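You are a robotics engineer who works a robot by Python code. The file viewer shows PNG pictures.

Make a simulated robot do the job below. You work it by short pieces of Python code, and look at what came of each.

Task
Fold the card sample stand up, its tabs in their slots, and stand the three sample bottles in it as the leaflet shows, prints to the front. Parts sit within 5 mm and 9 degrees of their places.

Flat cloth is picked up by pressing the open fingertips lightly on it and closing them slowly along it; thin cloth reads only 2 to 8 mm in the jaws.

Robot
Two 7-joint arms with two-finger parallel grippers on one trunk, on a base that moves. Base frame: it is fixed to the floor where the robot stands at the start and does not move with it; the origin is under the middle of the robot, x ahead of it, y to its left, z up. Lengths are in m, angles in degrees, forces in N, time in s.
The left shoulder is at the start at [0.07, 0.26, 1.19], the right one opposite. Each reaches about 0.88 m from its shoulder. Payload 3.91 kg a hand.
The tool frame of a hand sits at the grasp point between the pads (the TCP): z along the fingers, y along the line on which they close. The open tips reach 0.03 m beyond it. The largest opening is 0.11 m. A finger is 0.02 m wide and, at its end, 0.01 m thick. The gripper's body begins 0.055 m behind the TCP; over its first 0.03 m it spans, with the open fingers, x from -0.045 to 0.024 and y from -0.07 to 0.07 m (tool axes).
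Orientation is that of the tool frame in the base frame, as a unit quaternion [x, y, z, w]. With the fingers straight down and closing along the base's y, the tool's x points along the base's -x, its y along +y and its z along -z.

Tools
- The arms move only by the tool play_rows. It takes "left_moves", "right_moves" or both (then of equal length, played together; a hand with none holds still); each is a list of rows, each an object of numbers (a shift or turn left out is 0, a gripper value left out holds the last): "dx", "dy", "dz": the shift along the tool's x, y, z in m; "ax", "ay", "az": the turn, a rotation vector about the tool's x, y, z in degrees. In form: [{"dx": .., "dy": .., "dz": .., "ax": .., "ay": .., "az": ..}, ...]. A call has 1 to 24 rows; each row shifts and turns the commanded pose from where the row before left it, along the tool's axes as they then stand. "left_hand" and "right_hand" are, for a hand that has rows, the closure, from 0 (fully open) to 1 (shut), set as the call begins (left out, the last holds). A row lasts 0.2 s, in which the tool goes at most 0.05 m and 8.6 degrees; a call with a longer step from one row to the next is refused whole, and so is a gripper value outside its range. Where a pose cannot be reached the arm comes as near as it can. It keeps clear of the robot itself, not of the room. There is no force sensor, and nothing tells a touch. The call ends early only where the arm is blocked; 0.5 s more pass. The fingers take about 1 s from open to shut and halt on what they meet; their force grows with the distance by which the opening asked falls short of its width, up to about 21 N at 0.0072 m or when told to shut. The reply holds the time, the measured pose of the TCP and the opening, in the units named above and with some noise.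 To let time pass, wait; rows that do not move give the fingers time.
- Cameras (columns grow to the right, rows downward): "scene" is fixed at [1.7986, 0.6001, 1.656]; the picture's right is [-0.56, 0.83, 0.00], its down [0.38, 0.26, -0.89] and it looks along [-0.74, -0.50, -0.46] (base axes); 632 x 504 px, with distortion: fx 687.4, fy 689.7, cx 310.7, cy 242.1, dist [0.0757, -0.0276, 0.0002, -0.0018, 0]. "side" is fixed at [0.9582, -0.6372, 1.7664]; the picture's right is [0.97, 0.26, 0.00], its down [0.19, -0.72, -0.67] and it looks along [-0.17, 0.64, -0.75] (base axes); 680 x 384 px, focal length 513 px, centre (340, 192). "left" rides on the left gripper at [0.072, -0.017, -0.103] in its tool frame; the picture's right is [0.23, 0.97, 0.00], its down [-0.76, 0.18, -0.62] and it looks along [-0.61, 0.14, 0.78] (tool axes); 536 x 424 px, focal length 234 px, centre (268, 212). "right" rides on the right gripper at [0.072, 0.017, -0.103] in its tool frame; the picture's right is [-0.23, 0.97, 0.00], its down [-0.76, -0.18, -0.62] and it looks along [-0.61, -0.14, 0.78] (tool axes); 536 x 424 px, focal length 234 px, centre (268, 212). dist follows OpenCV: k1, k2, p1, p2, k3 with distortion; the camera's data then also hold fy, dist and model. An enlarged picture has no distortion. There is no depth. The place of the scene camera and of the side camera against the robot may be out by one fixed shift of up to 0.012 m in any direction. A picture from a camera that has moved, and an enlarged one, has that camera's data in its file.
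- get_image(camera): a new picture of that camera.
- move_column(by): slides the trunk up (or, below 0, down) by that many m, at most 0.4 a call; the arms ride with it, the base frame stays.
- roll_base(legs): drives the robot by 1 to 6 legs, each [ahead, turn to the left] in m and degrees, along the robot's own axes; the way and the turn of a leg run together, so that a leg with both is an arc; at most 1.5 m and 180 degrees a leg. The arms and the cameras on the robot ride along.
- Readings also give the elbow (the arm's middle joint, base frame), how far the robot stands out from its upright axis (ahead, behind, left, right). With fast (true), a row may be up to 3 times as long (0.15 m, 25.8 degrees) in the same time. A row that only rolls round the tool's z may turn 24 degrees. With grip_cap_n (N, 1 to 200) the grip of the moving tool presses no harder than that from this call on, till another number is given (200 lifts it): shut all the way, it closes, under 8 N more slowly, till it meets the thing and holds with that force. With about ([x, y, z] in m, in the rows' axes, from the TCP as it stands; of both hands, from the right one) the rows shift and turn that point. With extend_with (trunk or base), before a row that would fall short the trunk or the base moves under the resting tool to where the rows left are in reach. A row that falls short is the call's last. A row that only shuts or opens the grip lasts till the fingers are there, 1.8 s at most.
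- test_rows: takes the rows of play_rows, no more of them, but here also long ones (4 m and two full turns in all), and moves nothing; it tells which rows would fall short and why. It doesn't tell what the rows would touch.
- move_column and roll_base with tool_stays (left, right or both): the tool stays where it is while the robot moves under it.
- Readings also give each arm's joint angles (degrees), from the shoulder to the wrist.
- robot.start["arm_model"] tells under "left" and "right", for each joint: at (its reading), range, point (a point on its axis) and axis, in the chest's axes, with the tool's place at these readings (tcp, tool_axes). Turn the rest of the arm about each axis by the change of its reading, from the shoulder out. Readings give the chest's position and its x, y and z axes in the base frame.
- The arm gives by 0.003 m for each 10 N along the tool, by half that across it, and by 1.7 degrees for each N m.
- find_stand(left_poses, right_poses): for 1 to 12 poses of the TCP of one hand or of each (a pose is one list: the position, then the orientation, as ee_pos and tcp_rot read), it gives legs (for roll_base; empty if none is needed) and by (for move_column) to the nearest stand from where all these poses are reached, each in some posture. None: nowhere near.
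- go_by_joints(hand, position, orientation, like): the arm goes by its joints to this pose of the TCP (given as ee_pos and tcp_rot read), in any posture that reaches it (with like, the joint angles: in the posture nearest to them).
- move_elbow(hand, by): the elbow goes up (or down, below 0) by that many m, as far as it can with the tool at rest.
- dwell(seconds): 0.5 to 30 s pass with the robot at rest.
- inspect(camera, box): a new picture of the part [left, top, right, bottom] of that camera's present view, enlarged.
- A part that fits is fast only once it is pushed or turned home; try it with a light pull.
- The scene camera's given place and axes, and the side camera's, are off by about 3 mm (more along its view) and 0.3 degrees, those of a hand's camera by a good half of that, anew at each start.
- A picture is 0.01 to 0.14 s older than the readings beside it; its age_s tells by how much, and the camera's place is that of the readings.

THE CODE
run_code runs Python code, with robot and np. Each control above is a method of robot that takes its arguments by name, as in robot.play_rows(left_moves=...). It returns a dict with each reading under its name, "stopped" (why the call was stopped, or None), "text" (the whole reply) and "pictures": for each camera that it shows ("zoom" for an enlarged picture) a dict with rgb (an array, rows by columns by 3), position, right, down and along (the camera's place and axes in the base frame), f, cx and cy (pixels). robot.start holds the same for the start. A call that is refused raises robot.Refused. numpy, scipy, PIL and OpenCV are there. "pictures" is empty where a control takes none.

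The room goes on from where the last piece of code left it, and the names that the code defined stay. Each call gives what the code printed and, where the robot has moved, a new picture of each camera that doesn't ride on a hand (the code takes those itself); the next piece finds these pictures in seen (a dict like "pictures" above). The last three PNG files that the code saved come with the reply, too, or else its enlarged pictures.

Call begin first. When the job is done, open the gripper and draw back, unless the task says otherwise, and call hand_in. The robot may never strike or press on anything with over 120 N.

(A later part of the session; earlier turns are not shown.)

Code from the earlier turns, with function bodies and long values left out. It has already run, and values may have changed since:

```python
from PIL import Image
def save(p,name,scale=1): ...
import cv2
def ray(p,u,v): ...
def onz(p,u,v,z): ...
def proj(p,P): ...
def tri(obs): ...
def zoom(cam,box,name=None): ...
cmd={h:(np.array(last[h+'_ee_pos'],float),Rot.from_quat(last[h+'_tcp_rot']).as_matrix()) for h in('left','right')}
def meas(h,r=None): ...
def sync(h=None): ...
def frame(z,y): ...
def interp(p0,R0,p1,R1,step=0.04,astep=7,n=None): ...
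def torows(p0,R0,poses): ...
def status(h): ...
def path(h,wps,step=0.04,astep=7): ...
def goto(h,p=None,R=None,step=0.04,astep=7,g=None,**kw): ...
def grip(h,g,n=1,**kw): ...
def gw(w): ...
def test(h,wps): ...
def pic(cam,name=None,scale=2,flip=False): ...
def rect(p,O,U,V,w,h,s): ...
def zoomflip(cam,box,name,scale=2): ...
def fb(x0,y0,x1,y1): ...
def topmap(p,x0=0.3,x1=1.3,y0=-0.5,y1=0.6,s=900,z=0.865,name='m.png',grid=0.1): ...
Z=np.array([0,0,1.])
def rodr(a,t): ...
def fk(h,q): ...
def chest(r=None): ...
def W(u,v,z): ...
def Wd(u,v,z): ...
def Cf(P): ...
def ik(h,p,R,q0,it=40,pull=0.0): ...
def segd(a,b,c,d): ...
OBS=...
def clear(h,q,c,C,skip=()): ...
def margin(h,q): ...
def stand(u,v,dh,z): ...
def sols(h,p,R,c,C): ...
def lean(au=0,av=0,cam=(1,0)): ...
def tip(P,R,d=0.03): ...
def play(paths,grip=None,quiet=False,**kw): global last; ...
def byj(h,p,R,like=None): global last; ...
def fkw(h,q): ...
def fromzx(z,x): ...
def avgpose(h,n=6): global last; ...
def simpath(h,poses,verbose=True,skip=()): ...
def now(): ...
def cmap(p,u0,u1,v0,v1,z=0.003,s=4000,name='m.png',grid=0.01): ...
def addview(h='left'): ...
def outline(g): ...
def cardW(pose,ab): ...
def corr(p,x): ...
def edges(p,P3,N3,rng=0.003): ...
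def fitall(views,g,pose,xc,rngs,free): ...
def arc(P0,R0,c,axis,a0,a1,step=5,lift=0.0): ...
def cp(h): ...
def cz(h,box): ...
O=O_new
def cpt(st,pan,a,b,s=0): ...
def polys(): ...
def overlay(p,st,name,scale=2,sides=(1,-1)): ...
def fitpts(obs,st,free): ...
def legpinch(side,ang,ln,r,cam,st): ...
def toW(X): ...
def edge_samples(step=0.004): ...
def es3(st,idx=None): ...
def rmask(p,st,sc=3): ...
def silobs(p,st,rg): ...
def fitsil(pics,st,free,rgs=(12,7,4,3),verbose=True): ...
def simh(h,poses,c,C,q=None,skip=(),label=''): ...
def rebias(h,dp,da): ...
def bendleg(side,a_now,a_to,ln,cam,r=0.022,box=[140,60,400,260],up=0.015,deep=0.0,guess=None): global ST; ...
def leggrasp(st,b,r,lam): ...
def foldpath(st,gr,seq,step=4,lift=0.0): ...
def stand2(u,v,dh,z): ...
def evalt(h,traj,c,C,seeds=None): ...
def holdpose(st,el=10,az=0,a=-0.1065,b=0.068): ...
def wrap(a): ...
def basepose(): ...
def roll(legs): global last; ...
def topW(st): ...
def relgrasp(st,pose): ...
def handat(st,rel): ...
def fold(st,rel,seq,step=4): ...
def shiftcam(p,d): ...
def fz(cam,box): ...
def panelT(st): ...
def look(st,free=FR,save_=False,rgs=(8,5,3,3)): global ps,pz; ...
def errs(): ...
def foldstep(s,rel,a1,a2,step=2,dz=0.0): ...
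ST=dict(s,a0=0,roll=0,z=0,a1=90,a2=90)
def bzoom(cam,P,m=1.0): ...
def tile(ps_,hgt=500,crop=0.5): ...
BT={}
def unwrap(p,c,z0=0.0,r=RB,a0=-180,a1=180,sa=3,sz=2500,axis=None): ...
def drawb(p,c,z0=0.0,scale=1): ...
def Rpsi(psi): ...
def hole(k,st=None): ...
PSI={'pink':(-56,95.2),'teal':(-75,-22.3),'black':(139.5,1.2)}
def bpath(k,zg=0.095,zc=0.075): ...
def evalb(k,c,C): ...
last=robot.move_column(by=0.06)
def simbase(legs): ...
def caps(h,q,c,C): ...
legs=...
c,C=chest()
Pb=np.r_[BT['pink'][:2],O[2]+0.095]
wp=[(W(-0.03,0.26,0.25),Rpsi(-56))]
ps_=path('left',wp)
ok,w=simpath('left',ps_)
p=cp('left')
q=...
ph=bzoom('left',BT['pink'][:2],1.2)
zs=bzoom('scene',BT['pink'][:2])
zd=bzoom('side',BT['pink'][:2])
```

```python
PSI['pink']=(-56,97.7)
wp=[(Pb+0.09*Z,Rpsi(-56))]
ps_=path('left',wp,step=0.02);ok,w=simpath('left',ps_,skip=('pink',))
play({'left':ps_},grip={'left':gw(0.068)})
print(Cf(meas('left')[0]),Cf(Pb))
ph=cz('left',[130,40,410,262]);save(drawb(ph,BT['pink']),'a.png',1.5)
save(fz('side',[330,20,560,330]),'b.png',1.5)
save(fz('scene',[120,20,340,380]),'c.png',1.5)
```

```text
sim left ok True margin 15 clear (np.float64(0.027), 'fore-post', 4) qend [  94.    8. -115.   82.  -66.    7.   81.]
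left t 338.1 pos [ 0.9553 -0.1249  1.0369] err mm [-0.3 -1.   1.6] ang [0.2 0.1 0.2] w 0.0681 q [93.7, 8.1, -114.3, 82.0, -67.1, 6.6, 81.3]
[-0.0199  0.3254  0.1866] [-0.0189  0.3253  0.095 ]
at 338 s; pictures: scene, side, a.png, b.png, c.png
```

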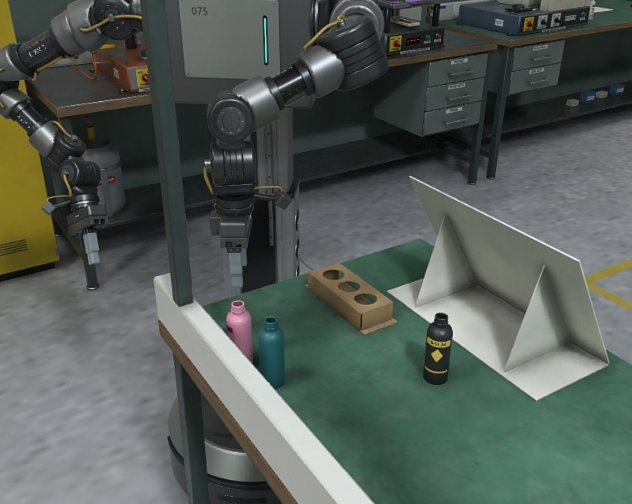

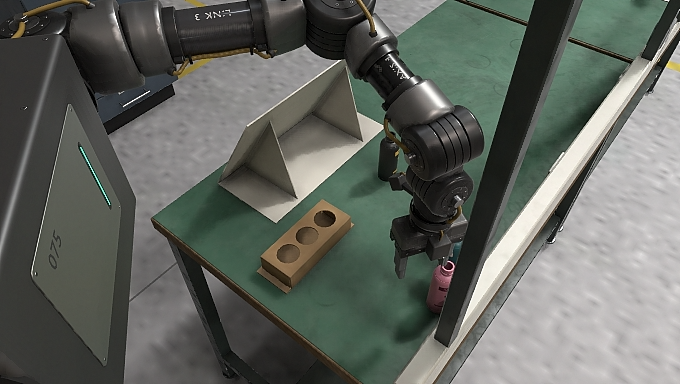

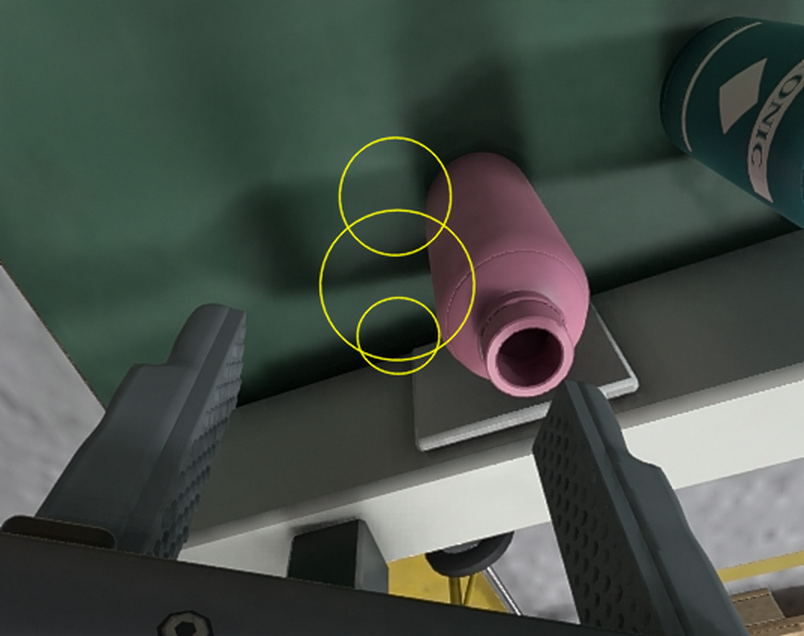

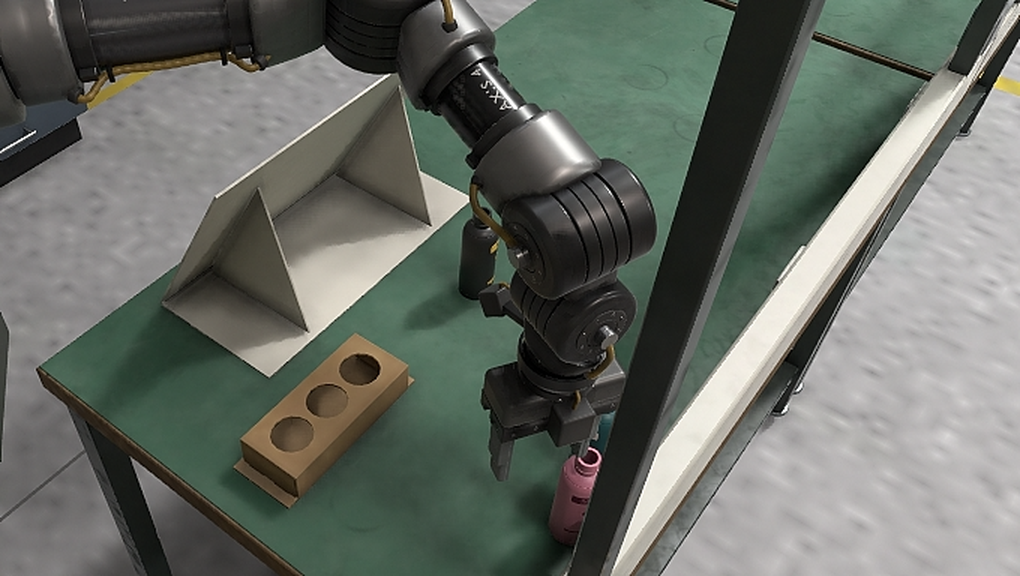

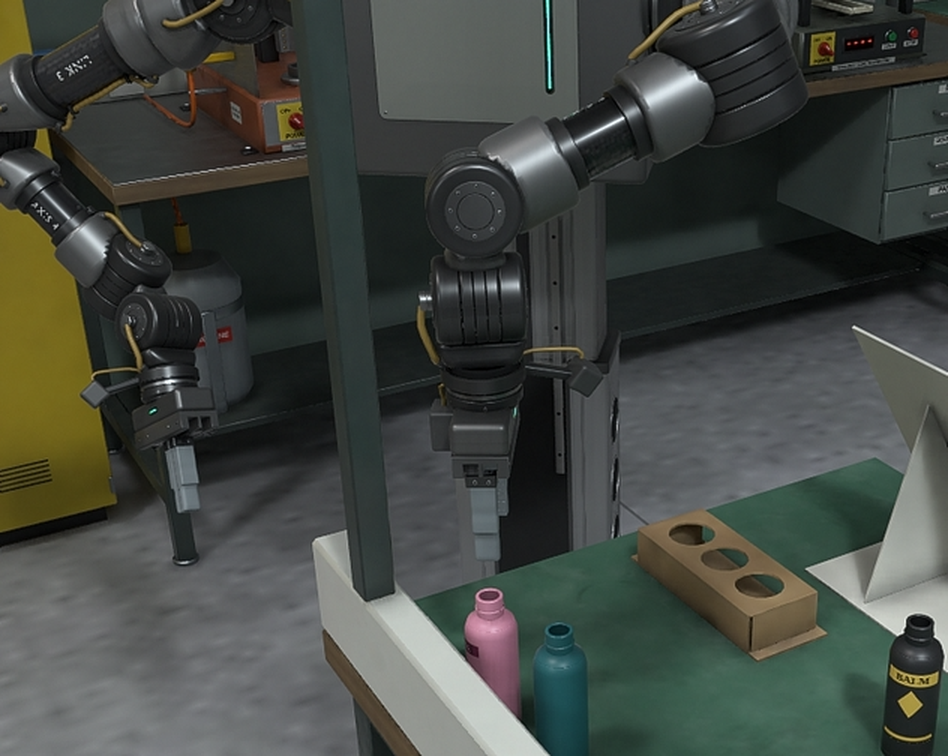

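```python
last=robot.dwell(seconds=1.0)
ph=cz('left',[220,60,400,200]);save(ph,'a.png',1.5)
zs=fz('scene',[205,285,295,395]);save(zs,'b.png',1.5)
zd=fz('side',[405,240,475,330]);save(zd,'c.png',1.5)
print(ph['rgb'].shape,zs['rgb'].shape,zd['rgb'].shape)
print(last['text'])
look(ST)
```

```text
(424, 536, 3) (504, 632, 3) (384, 680, 3)
t: 339.3
left_ee_pos: [0.9553, -0.1248, 1.0365]
left_tcp_rot: [0.47, 0.883, 0.002, -0.001]
left_gripper_width: 0.0681
left_joint angles: [93.6, 8.1, -114.3, 82.0, -67.0, 6.5, 81.4]
left_elbow: [0.774, -0.0034, 1.3893]
right_ee_pos: [0.8728, -0.6517, 0.8588]
right_tcp_rot: [0.951, -0.064, 0.164, -0.255]
right_gripper_width: 0.0
right_joint angles: [0.0, 69.2, -83.0, 121.6, 28.6, -31.3, -76.5]
right_elbow: [0.8443, -0.9651, 1.2155]
trunk travel left (down, up): [-0.89, 0.05]
robot x, y, heading: [0.5061, -0.4574, 26.8]
stands out: [0.613, 0.284, 0.361, 0.675]
chest position: [0.505, -0.4609, 1.3792]
chest axes: [[0.8908, 0.4545, -0.0001], [-0.4545, 0.8908, 0.0002], [0.0002, -0.0001, 1.0]]
{'u': -21.3, 'v': 23.5, 'yaw': 1.2, 'a1': 90.3, 'a2': 90.0, 'an': 90, 'af': 89.6, 'z': 0.4, 'a0': 0.2, 'roll': -0.2}
at 339 s; pictures: scene, side, a.png, b.png, c.png
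```

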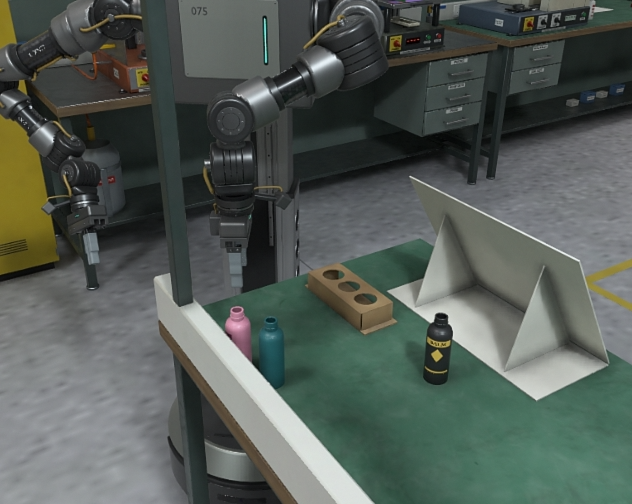

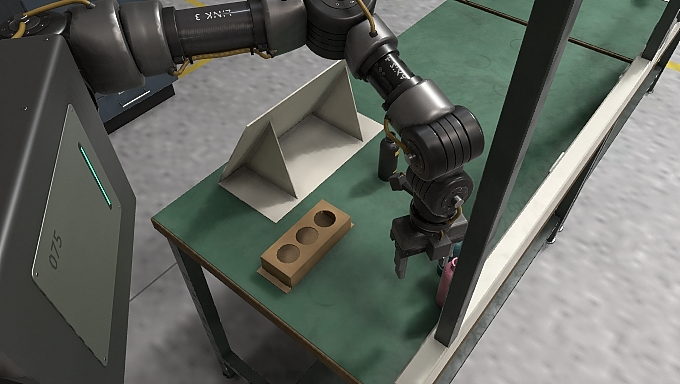

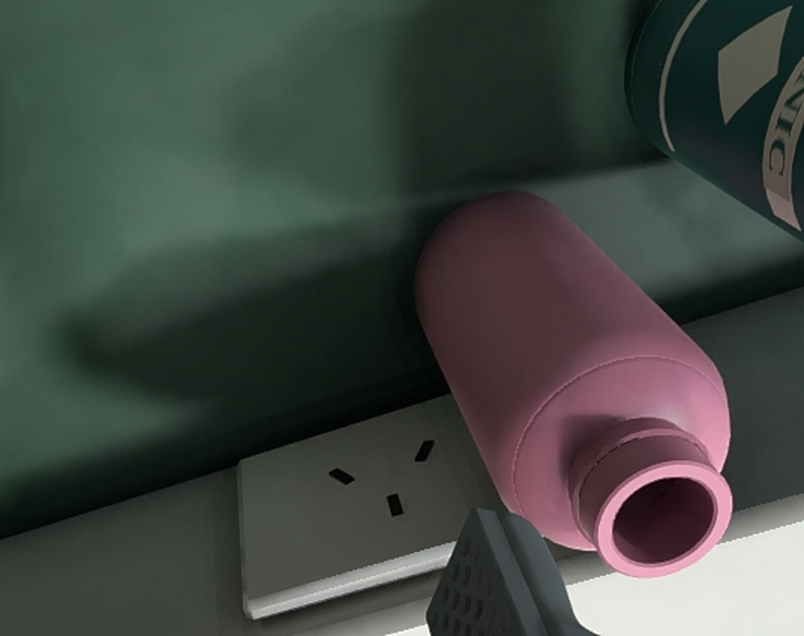

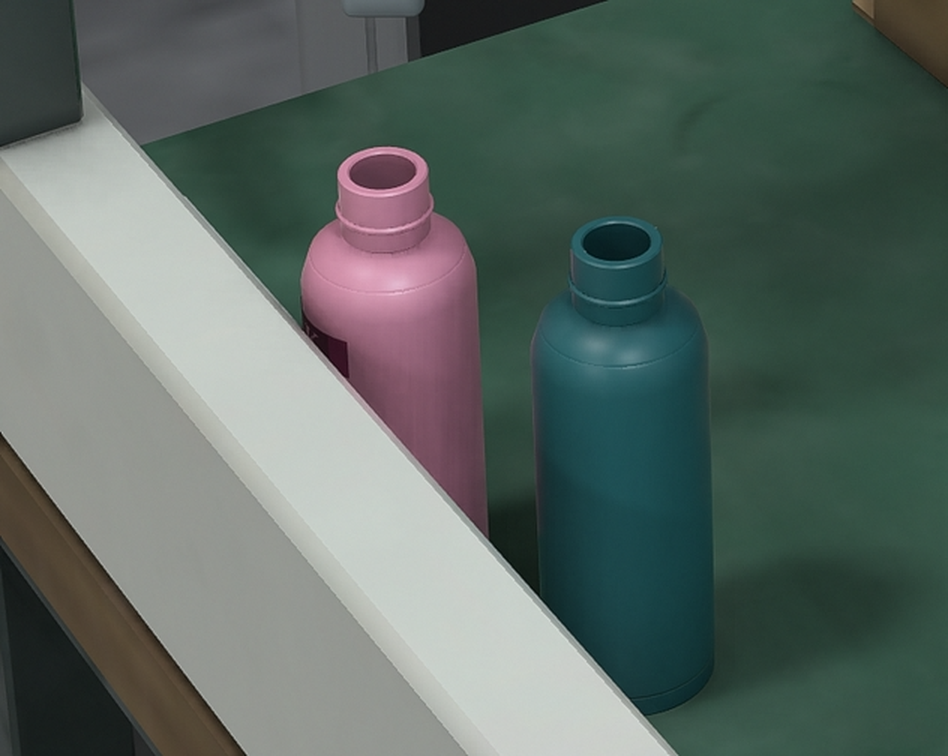

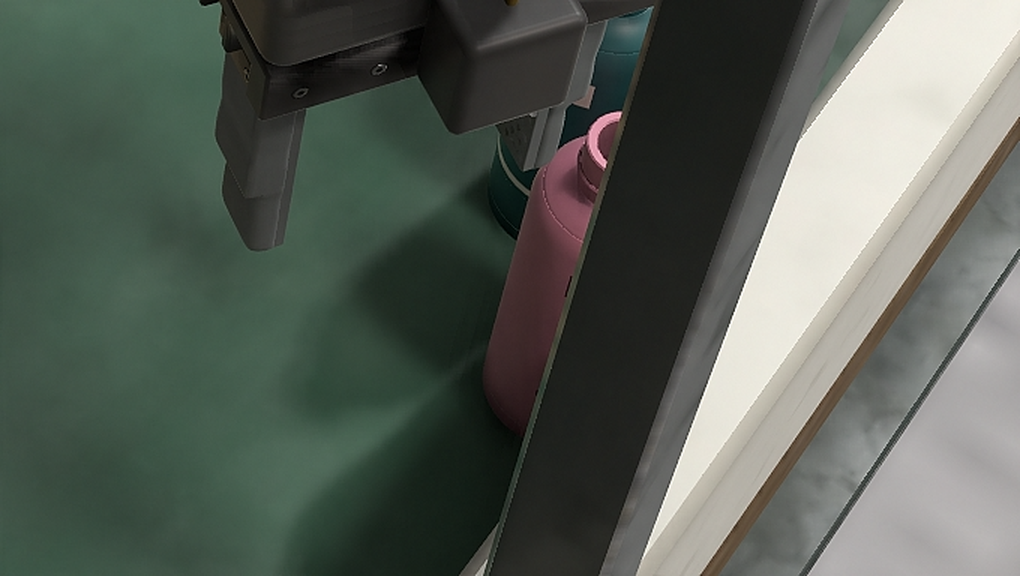

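```python
def mouth(c0,ps_,rad=0.0115):
    pass
P1=tri([(ph,664/1.5,519/1.5),(zs,383/1.5,171/1.5)]);print(P1, Cf(P1[0] if isinstance(P1,tuple) else P1))
last=robot.dwell(seconds=3.0)
ph2=cz('left',[220,60,400,200]);save(ph2,'a.png',1.5)
zs2=fz('scene',[205,285,295,395]);save(zs2,'b.png',1.5)
print(np.abs(zs2['rgb'].astype(int)-zs['rgb']).mean())
```

```text
(array([ 1.0208, -0.0776,  0.981 ]), [0.0005, 0.0005]) [0.0486 0.368  0.1308]
0.8052573086196504
at 342 s; pictures: scene, side, a.png, b.png
```

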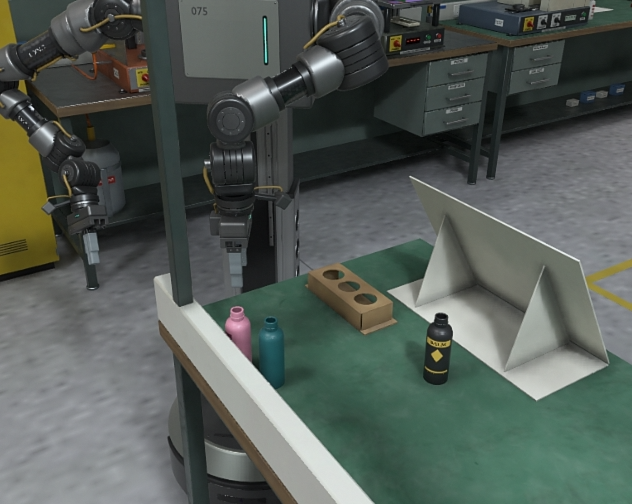

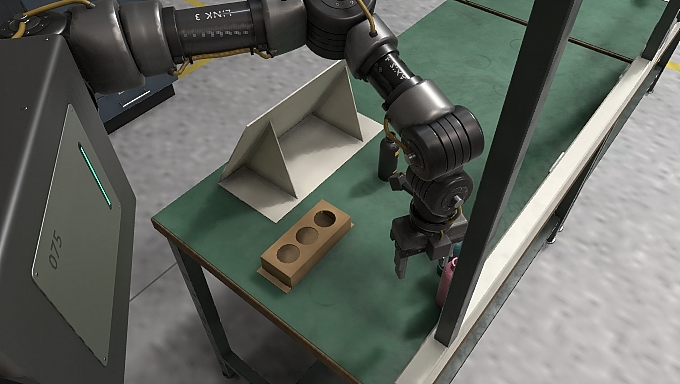

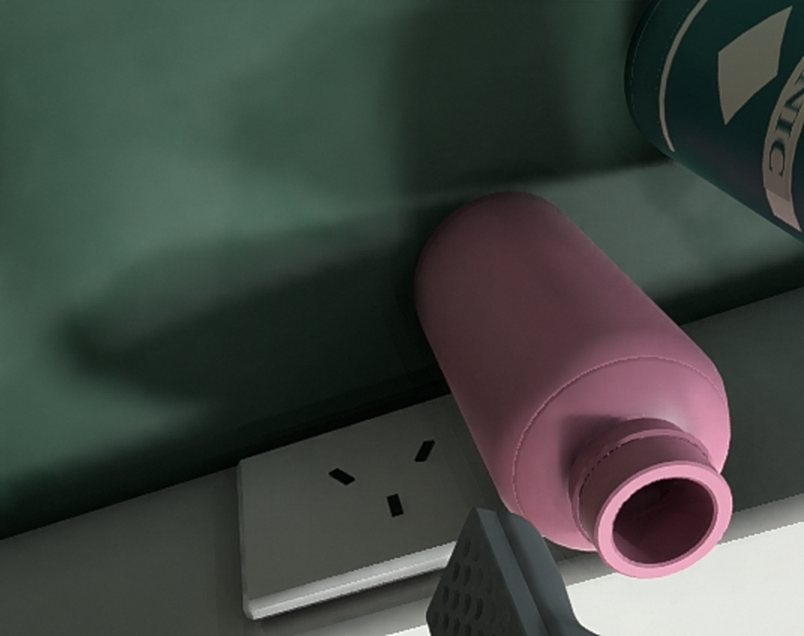

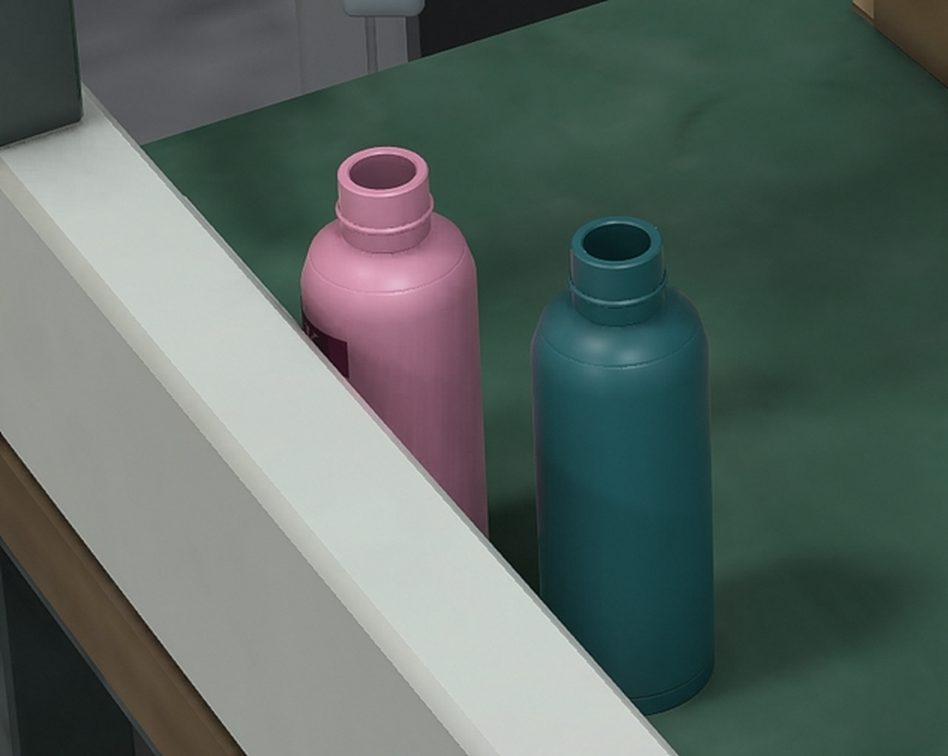

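```python
BT['pink']=P1[0].copy()
OBS['pink']=(np.r_[BT['pink'][:2],O[2]+0.02],np.r_[BT['pink'][:2],O[2]+0.115],0.0225)
pw=cp('left')
im=drawb(drawb(pw,BT['pink']),BT['teal'])
im2=cv2.resize(im['rgb'],None,fx=2.5,fy=2.5,interpolation=cv2.INTER_CUBIC)
im2=np.clip((im2/255.)**0.6*255,0,255).astype(np.uint8)
for v,z,col in((0.39,0,(255,0,0)),(0.40,0,(0,255,0)),(0.41,0,(0,0,255)),(0.40,0.08,(0,255,0)),(0.40,0.1,(0,255,255))):
    X=np.array([W(u,v,z) for u in (-0.1,0.2)]);cv2.polylines(im2,[np.round(proj(pw,X)*2.5*16).astype(np.int32)],False,col,1,cv2.LINE_AA,4)
Image.fromarray(im2[50:700,250:1340]).save('a.png')
c,C=chest()
for k,a,t in(('teal',-56,52.7),('teal',-65,52.7),('teal',-75,52.7),('pink',-90,153.7),('pink',-80,153.7),('pink',-100,153.7)):
    old=PSI[k];PSI[k]=(a,a+t);print(k,a,evalb(k,c,C));PSI[k]=old
```

```text
teal -56 (13, 0.022, 'body-pink', 50, 15)
teal -65 (13, 0.019, 'body-pink', 59, 24)
teal -75 (13, 0.013, 'finger-1-pink', 69, 34)
pink -90 (6, 0.003, 'finger1-teal', 93, -25)
pink -80 (6, 0.008, 'finger1-rail', 83, -35)
pink -100 (6, -0.002, 'finger1-teal', 103, -15)
at 342 s; pictures: a.png
```

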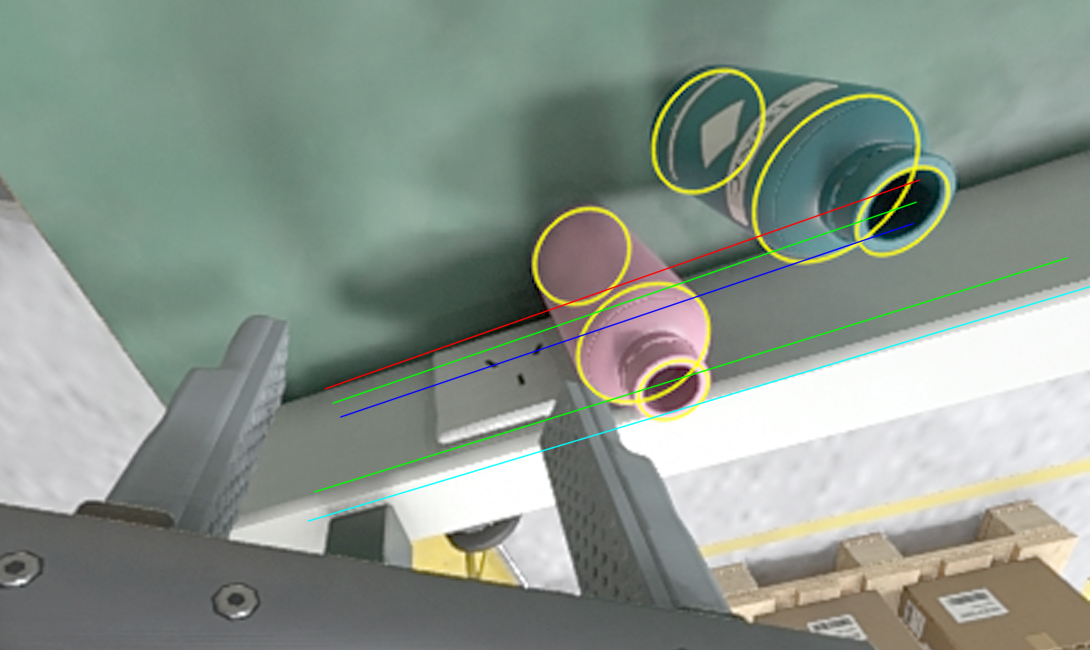

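```python
Pt=np.r_[BT['teal'][:2],O[2]+0.095]
ph=bzoom('left',BT['teal'][:2],1.3);u1=unwrap(ph,BT['teal'],r=0.0225)
wp=[(cmd['left'][0]+0.01*Z,None),(Pt+0.10*Z,Rpsi(-56))]
ps_=path('left',wp,step=0.02);ok,w=simpath('left',ps_)
play({'left':ps_},grip={'left':gw(0.066)})
last=robot.dwell(seconds=1.5)
ph=cz('left',[130,40,410,262]);save(drawb(drawb(ph,BT['teal']),BT['pink']),'a.png',1.5)
ph=bzoom('left',BT['teal'][:2],1.6)
Image.fromarray(np.clip((np.vstack([u1,unwrap(ph,BT['teal'],r=0.0225)])/255.)**0.6*255,0,255).astype(np.uint8)).save('b.png')
```

```text
sim left ok True margin 16 clear (np.float64(0.027), 'fore-post', 0) qend [  93.    6. -121.   51.  -67.   21.   55.]
left t 345.0 pos [ 1.0149 -0.0105  1.0465] err mm [ 1.3 -1.2  1.2] ang [ 0.4 -0.1  0.2] w 0.0661 q [93.7, 5.1, -123.9, 51.6, -64.7, 22.8, 57.4]
at 347 s; pictures: scene, side, a.png, b.png
```

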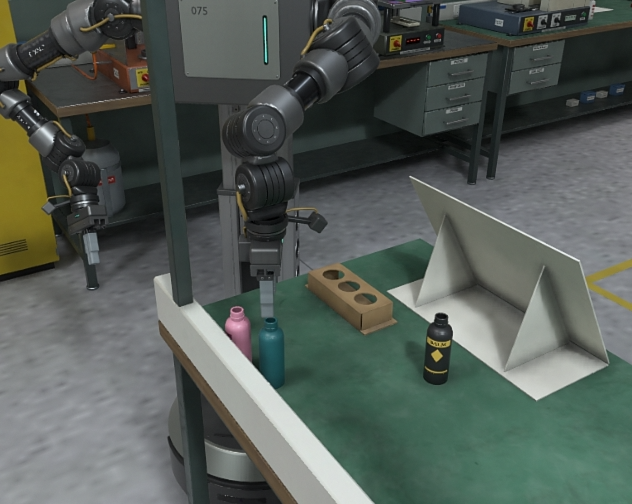

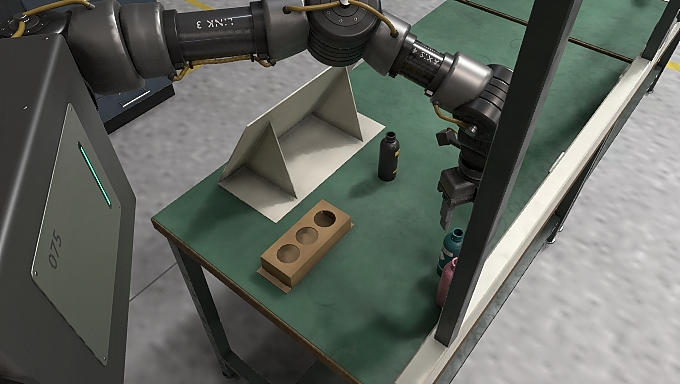

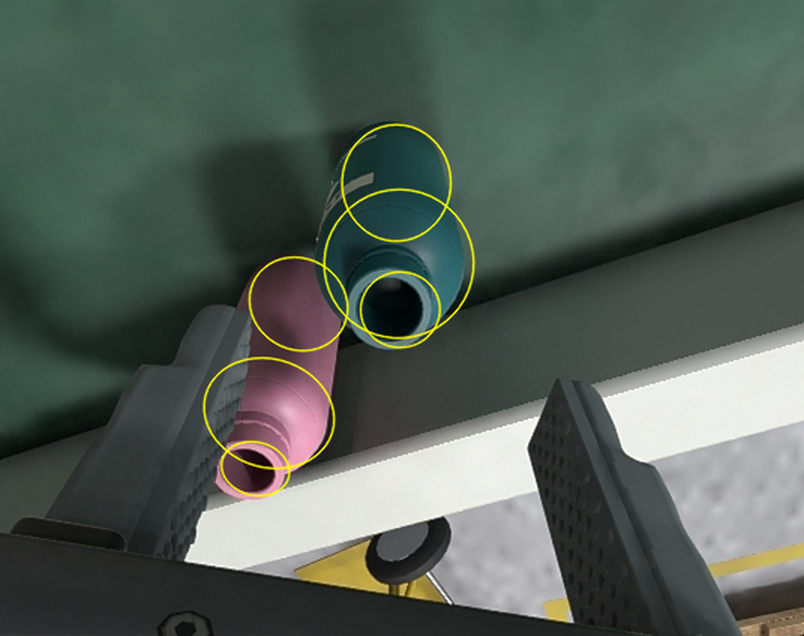

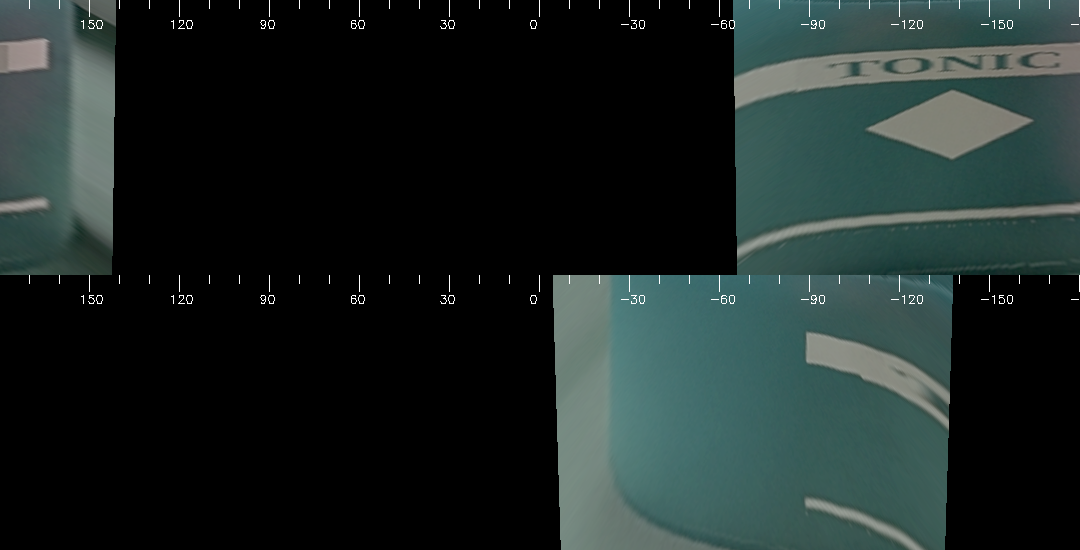

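```python
def fitring(p,c0,z,r,sign=1,rg=0.003,free_z=False):
    """fit circle centre on plane z to the strongest radial edge near radius r"""
    g=cv2.GaussianBlur(p['rgb'].astype(np.float32),(0,0),1.0)
    c=np.array(c0[:2],float);t=np.linspace(0,2*np.pi,72,endpoint=False);n=np.stack([np.cos(t),np.sin(t)],1)
    for it in range(4):
        rr=np.linspace(r-rg,r+rg,61)
        X=np.concatenate([c+rr[None,:,None]*n[:,None,:],np.full((72,61,1),O[2]+z)],-1)
        uv=proj(p,X).astype(np.float32);im=cv2.remap(g,uv[...,0],uv[...,1],cv2.INTER_LINEAR).sum(-1)
        d=np.gradient(np.log(im+15),axis=1)*sign;j=d.argmax(1);w=d.max(1).clip(0);w=w/w.max()
        pts=c+rr[j][:,None]*n
        from scipy.optimize import least_squares
        s=least_squares(lambda x:np.sqrt(w)*(np.linalg.norm(pts-x[:2],axis=1)-x[2])*1e3,np.r_[c,r],loss='soft_l1',f_scale=0.1)
        c=s.x[:2];r=s.x[2];rg=max(rg*0.6,0.001)
    return np.r_[c,O[2]+z],r,np.median(np.abs(s.fun))
def mouthc(p,c0,z=0.131): return fitring(p,c0,z,0.0085,1,0.003)
def intool(P,h='left'):
    p,R=meas(h);return R.T@(P-p)
c1,r1,e1=mouthc(ph,BT['teal']);print(Cf(c1),r1,e1,intool(c1))
ua=unwrap(ph,c1,r=0.0225)
zs=bzoom('scene',BT['teal'][:2]);c2,r2,e2=mouthc(zs,BT['teal']);print(Cf(c2),r2,e2)
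zd=bzoom('side',BT['teal'][:2]);c3,r3,e3=mouthc(zd,BT['teal']);print(Cf(c3),r3,e3)
Image.fromarray(np.clip((np.vstack([ua,unwrap(zd,c3,r=0.0225)])/255.)**0.6*255,0,255).astype(np.uint8)).save('b.png')
d=c1-meas('left')[0];d[2]=0;print('shift',d)
goto('left',cmd['left'][0]+d-0.045*Z,step=0.015)
ph=cz('left',[170,90,370,248]);c1,r1,e1=mouthc(ph,c1);print(Cf(c1),r1,e1,intool(c1));save(drawb(ph,c1),'a.png',1.5)
```

```text
[0.1066 0.3344 0.131 ] 0.008434990363378298 0.04285912505077066 [ 0.0009 -0.0034  0.065 ]
[0.1094 0.3356 0.131 ] 0.008217216928285172 0.15019111964915732
[0.1096 0.3351 0.131 ] 0.008246133199443574 0.06588304220073843
shift [-0.0033 -0.0008  0.    ]
left t 347.9 pos [ 1.0108 -0.0123  1.0007] err mm [ 0.5 -2.3  0.4] ang [ 0.4 -0.1  0.2] w 0.0661 q [88.9, 4.3, -124.6, 48.5, -61.9, 20.9, 56.7]
[0.1069 0.3351 0.131 ] 0.00843126616955729 0.075092340340702 [-0.0001  0.0018  0.0194]
at 348 s; pictures: scene, side, b.png, a.png
```

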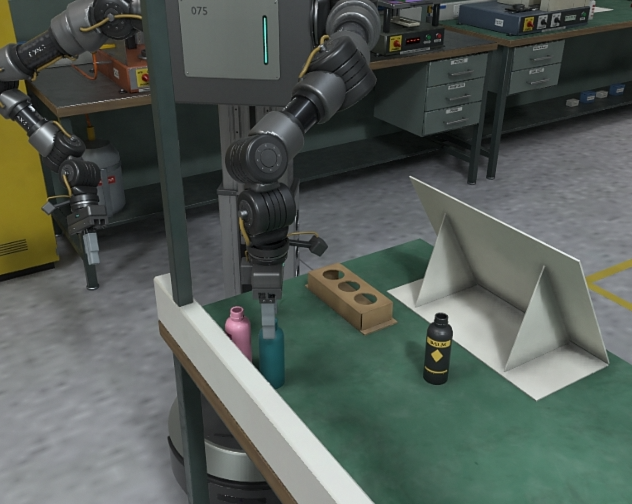

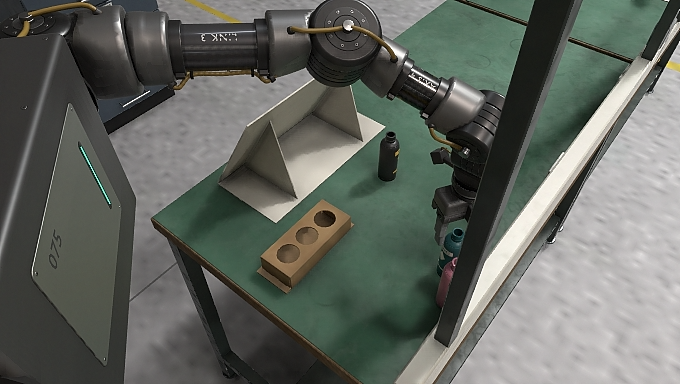

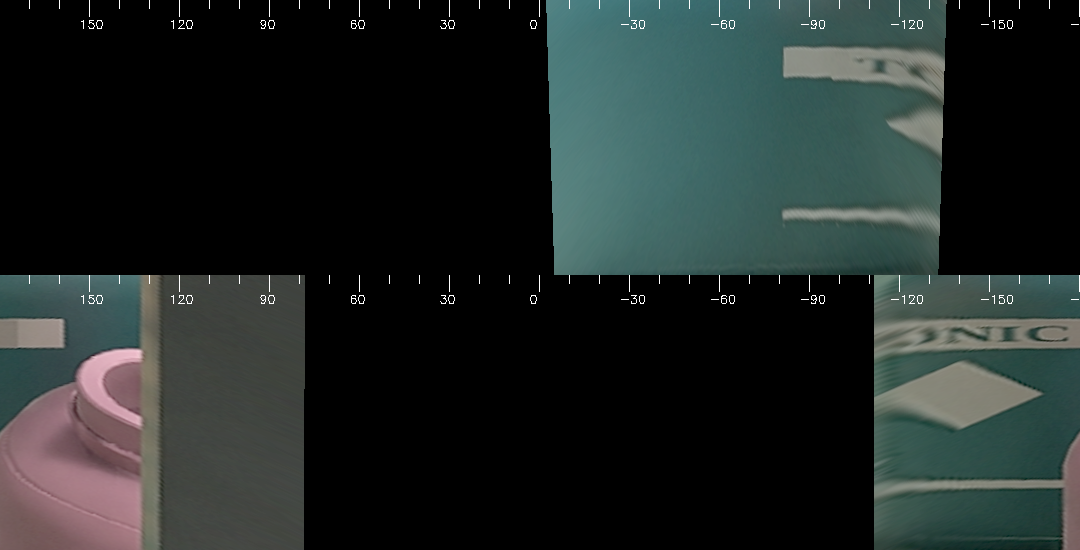

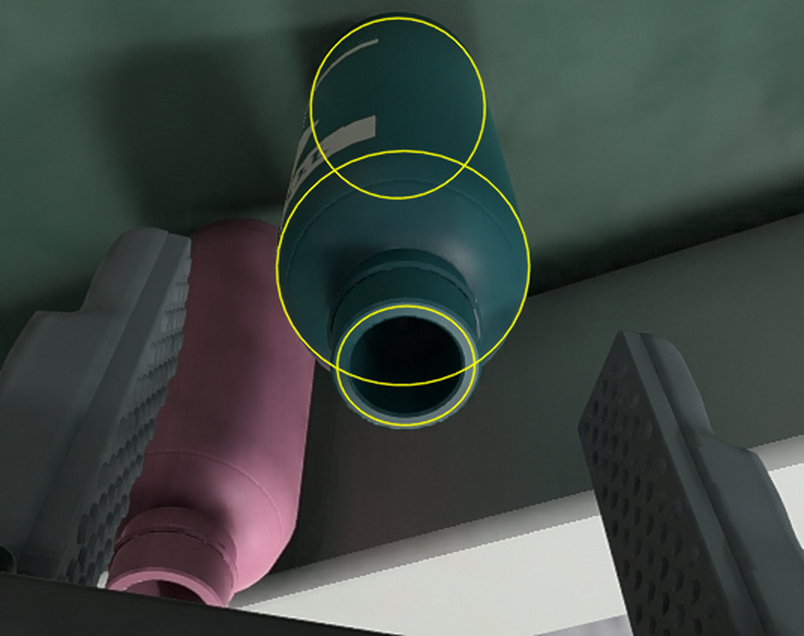

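```python
d=c1-meas('left')[0];d[2]=0
P=cmd['left'][0]+d;P[2]=O[2]+0.093
goto('left',P,step=0.012)
ph=cz('left',[150,100,400,298]);c1,r1,e1=mouthc(ph,c1);print(Cf(c1),r1,e1,intool(c1));save(drawb(ph,c1),'a.png',1.5)
save(fz('scene',[205,265,315,395]),'b.png',1.2)
```

```text
left t 349.3 pos [ 1.0134 -0.0105  0.9443] err mm [ 1.5 -1.5  1. ] ang [ 0.3 -0.   0.2] w 0.0661 q [81.5, -0.2, -128.8, 36.3, -57.8, 24.0, 53.4]
[0.1066 0.3337 0.131 ] 0.009546913804259744 0.0865114690083488 [ 0.0011 -0.0022 -0.037 ]
at 349 s; pictures: scene, side, a.png, b.png
```

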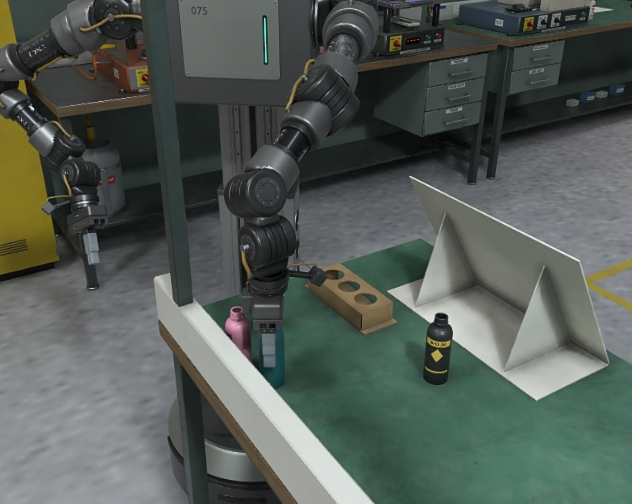

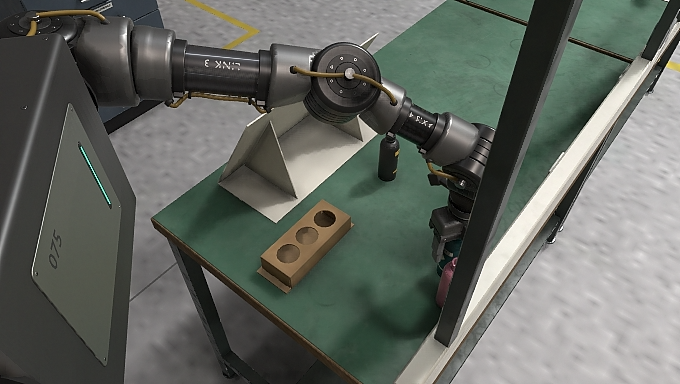

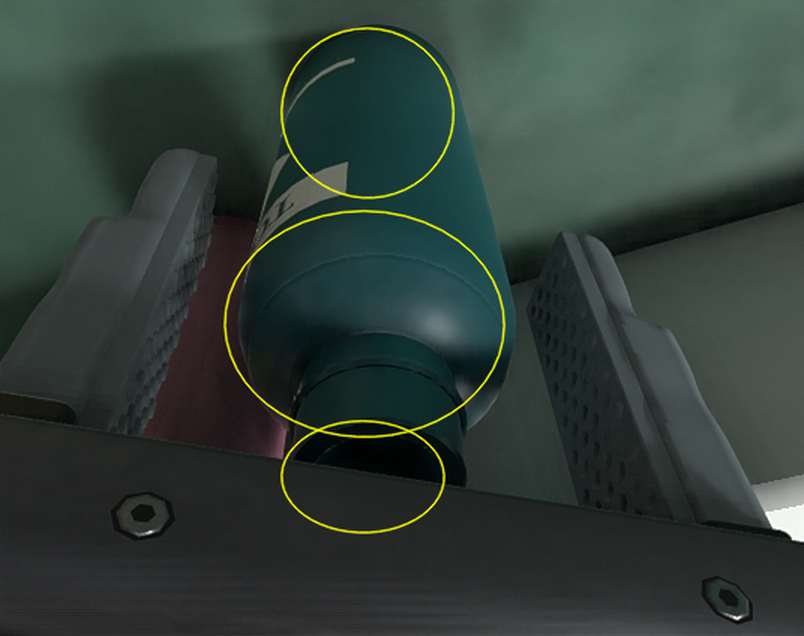

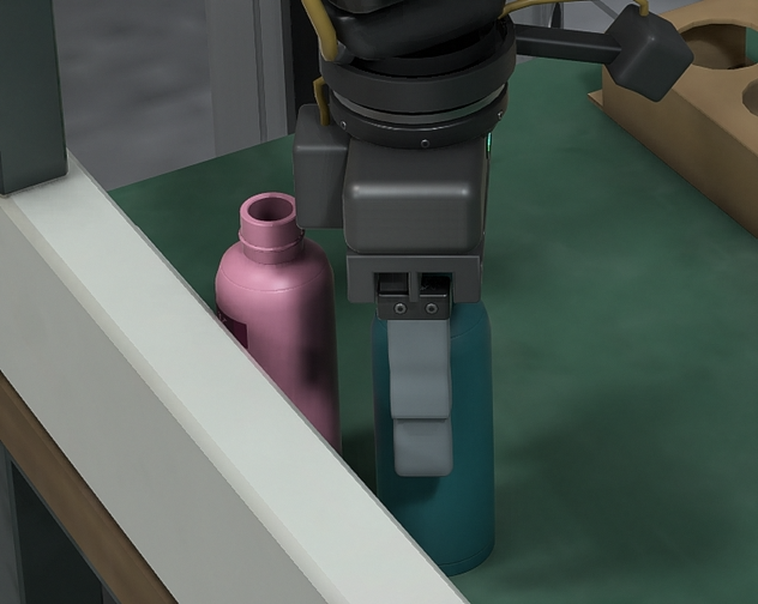

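```python
grip('left',gw(0.05),n=2)
grip('left',1.0,n=2,grip_cap_n=7)
grip('left',1.0,n=3,grip_cap_n=16)
pg=meas('left');print(Cf(pg[0]))
goto('left',cmd['left'][0]+0.02*Z,step=0.007)
ph=cz('left',[150,80,400,278]);save(ph,'a.png',1.5)
save(fz('scene',[205,265,315,395]),'b.png',1.2)
```

```text
left t 350.1 pos [ 1.0134 -0.0108  0.9442] err mm [ 1.5 -1.8  0.9] ang [ 0.3 -0.  -0. ] w 0.05 q [81.5, -0.2, -128.8, 36.2, -57.8, 24.1, 53.4]
left t 351.3 pos [ 1.0132 -0.01    0.944 ] err mm [ 1.3 -1.   0.7] ang [ 0.3 -0.   0.1] w 0.0443 q [81.5, -0.2, -128.9, 36.0, -57.8, 24.2, 53.3]
left t 352.0 pos [ 1.0134 -0.01    0.944 ] err mm [ 1.5 -1.   0.7] ang [ 0.3 -0.   0.1] w 0.0439 q [81.5, -0.3, -129.0, 35.9, -57.8, 24.3, 53.3]
[0.1084 0.3356 0.0937]
left t 353.0 pos [ 1.0117 -0.0114  0.9643] err mm [-0.2 -2.4  1. ] ang [ 0.3 -0.   0.1] w 0.0439 q [84.1, 1.6, -126.5, 40.7, -59.7, 22.3, 54.0]
at 353 s; pictures: scene, side, a.png, b.png
```

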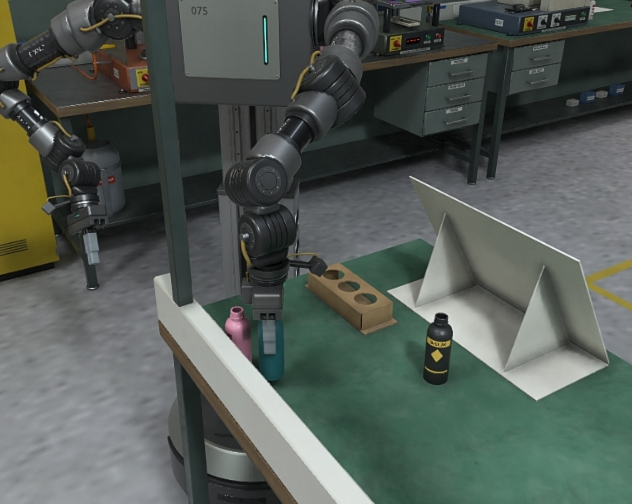

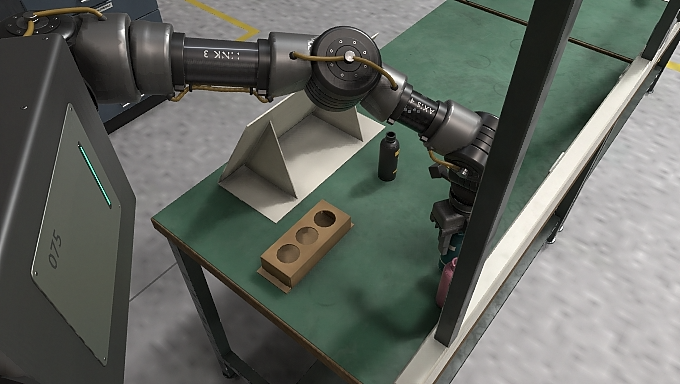

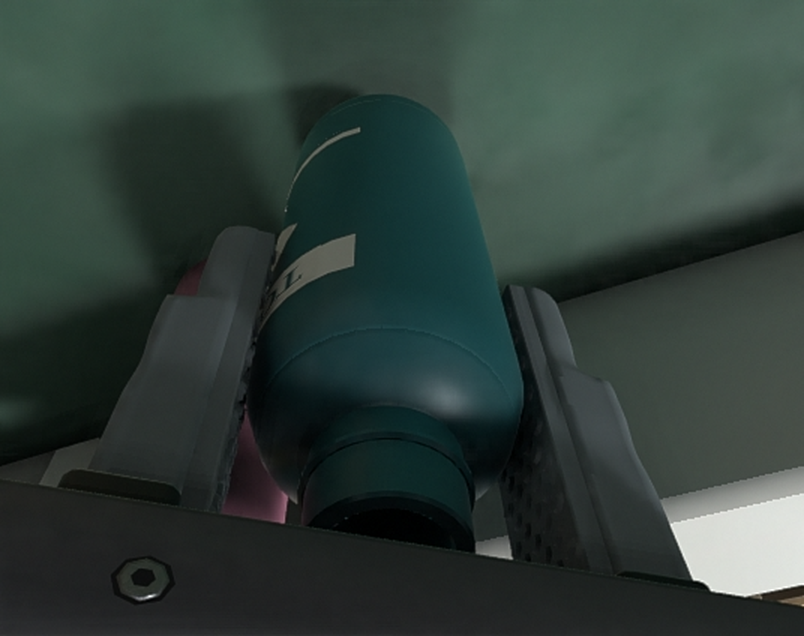

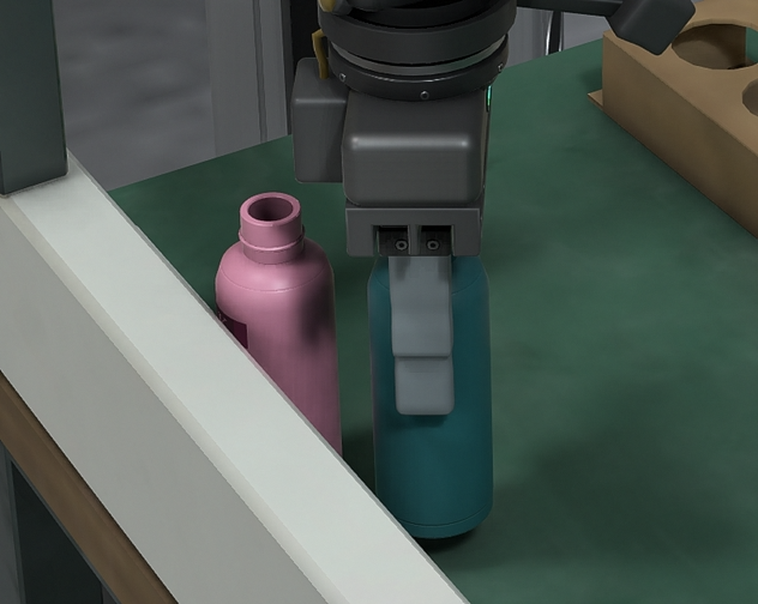

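```python
zg=0.0937
PSI['teal']=(-56,-3.3)
Hh=hole('teal');print(Cf(Hh))
off=Wd(-0.002,0,0)
P0=cmd['left'][0]
wp=[(P0+0.055*Z+Wd(0.003,-0.01,0),None),(Hh+off+(zg+0.075)*Z,Rpsi(-3.3)),(Hh+off+(zg+0.060)*Z,None)]
ps_=path('left',wp,step=0.015,astep=4);ok,w=simpath('left',ps_,skip=('teal',))
if ok and w[0]>0.012:
    play({'left':ps_})
    ph=cz('left',[150,40,400,238]);save(ph,'a.png',1.5)
    zs=fz('scene',[300,200,440,345]);save(zs,'b.png',1.5)
    zd=fz('side',[250,150,380,290]);save(zd,'c.png',1.5)
```

```text
[0.0359 0.069  0.    ]
sim left ok True margin 17 clear (np.float64(0.03), 'finger-1-pink', 0) qend [  90.   47. -116.  116.  -66.  -11.   21.]
left t 358.2 pos [0.739  0.0198 1.0037] err mm [ 0.5 -2.3 -0.3] ang [-0.  -0.2  0.3] w 0.0439 q [94.1, 45.8, -122.7, 117.0, -61.6, -10.5, 22.0]
at 358 s; pictures: scene, side, a.png, b.png, c.png
```

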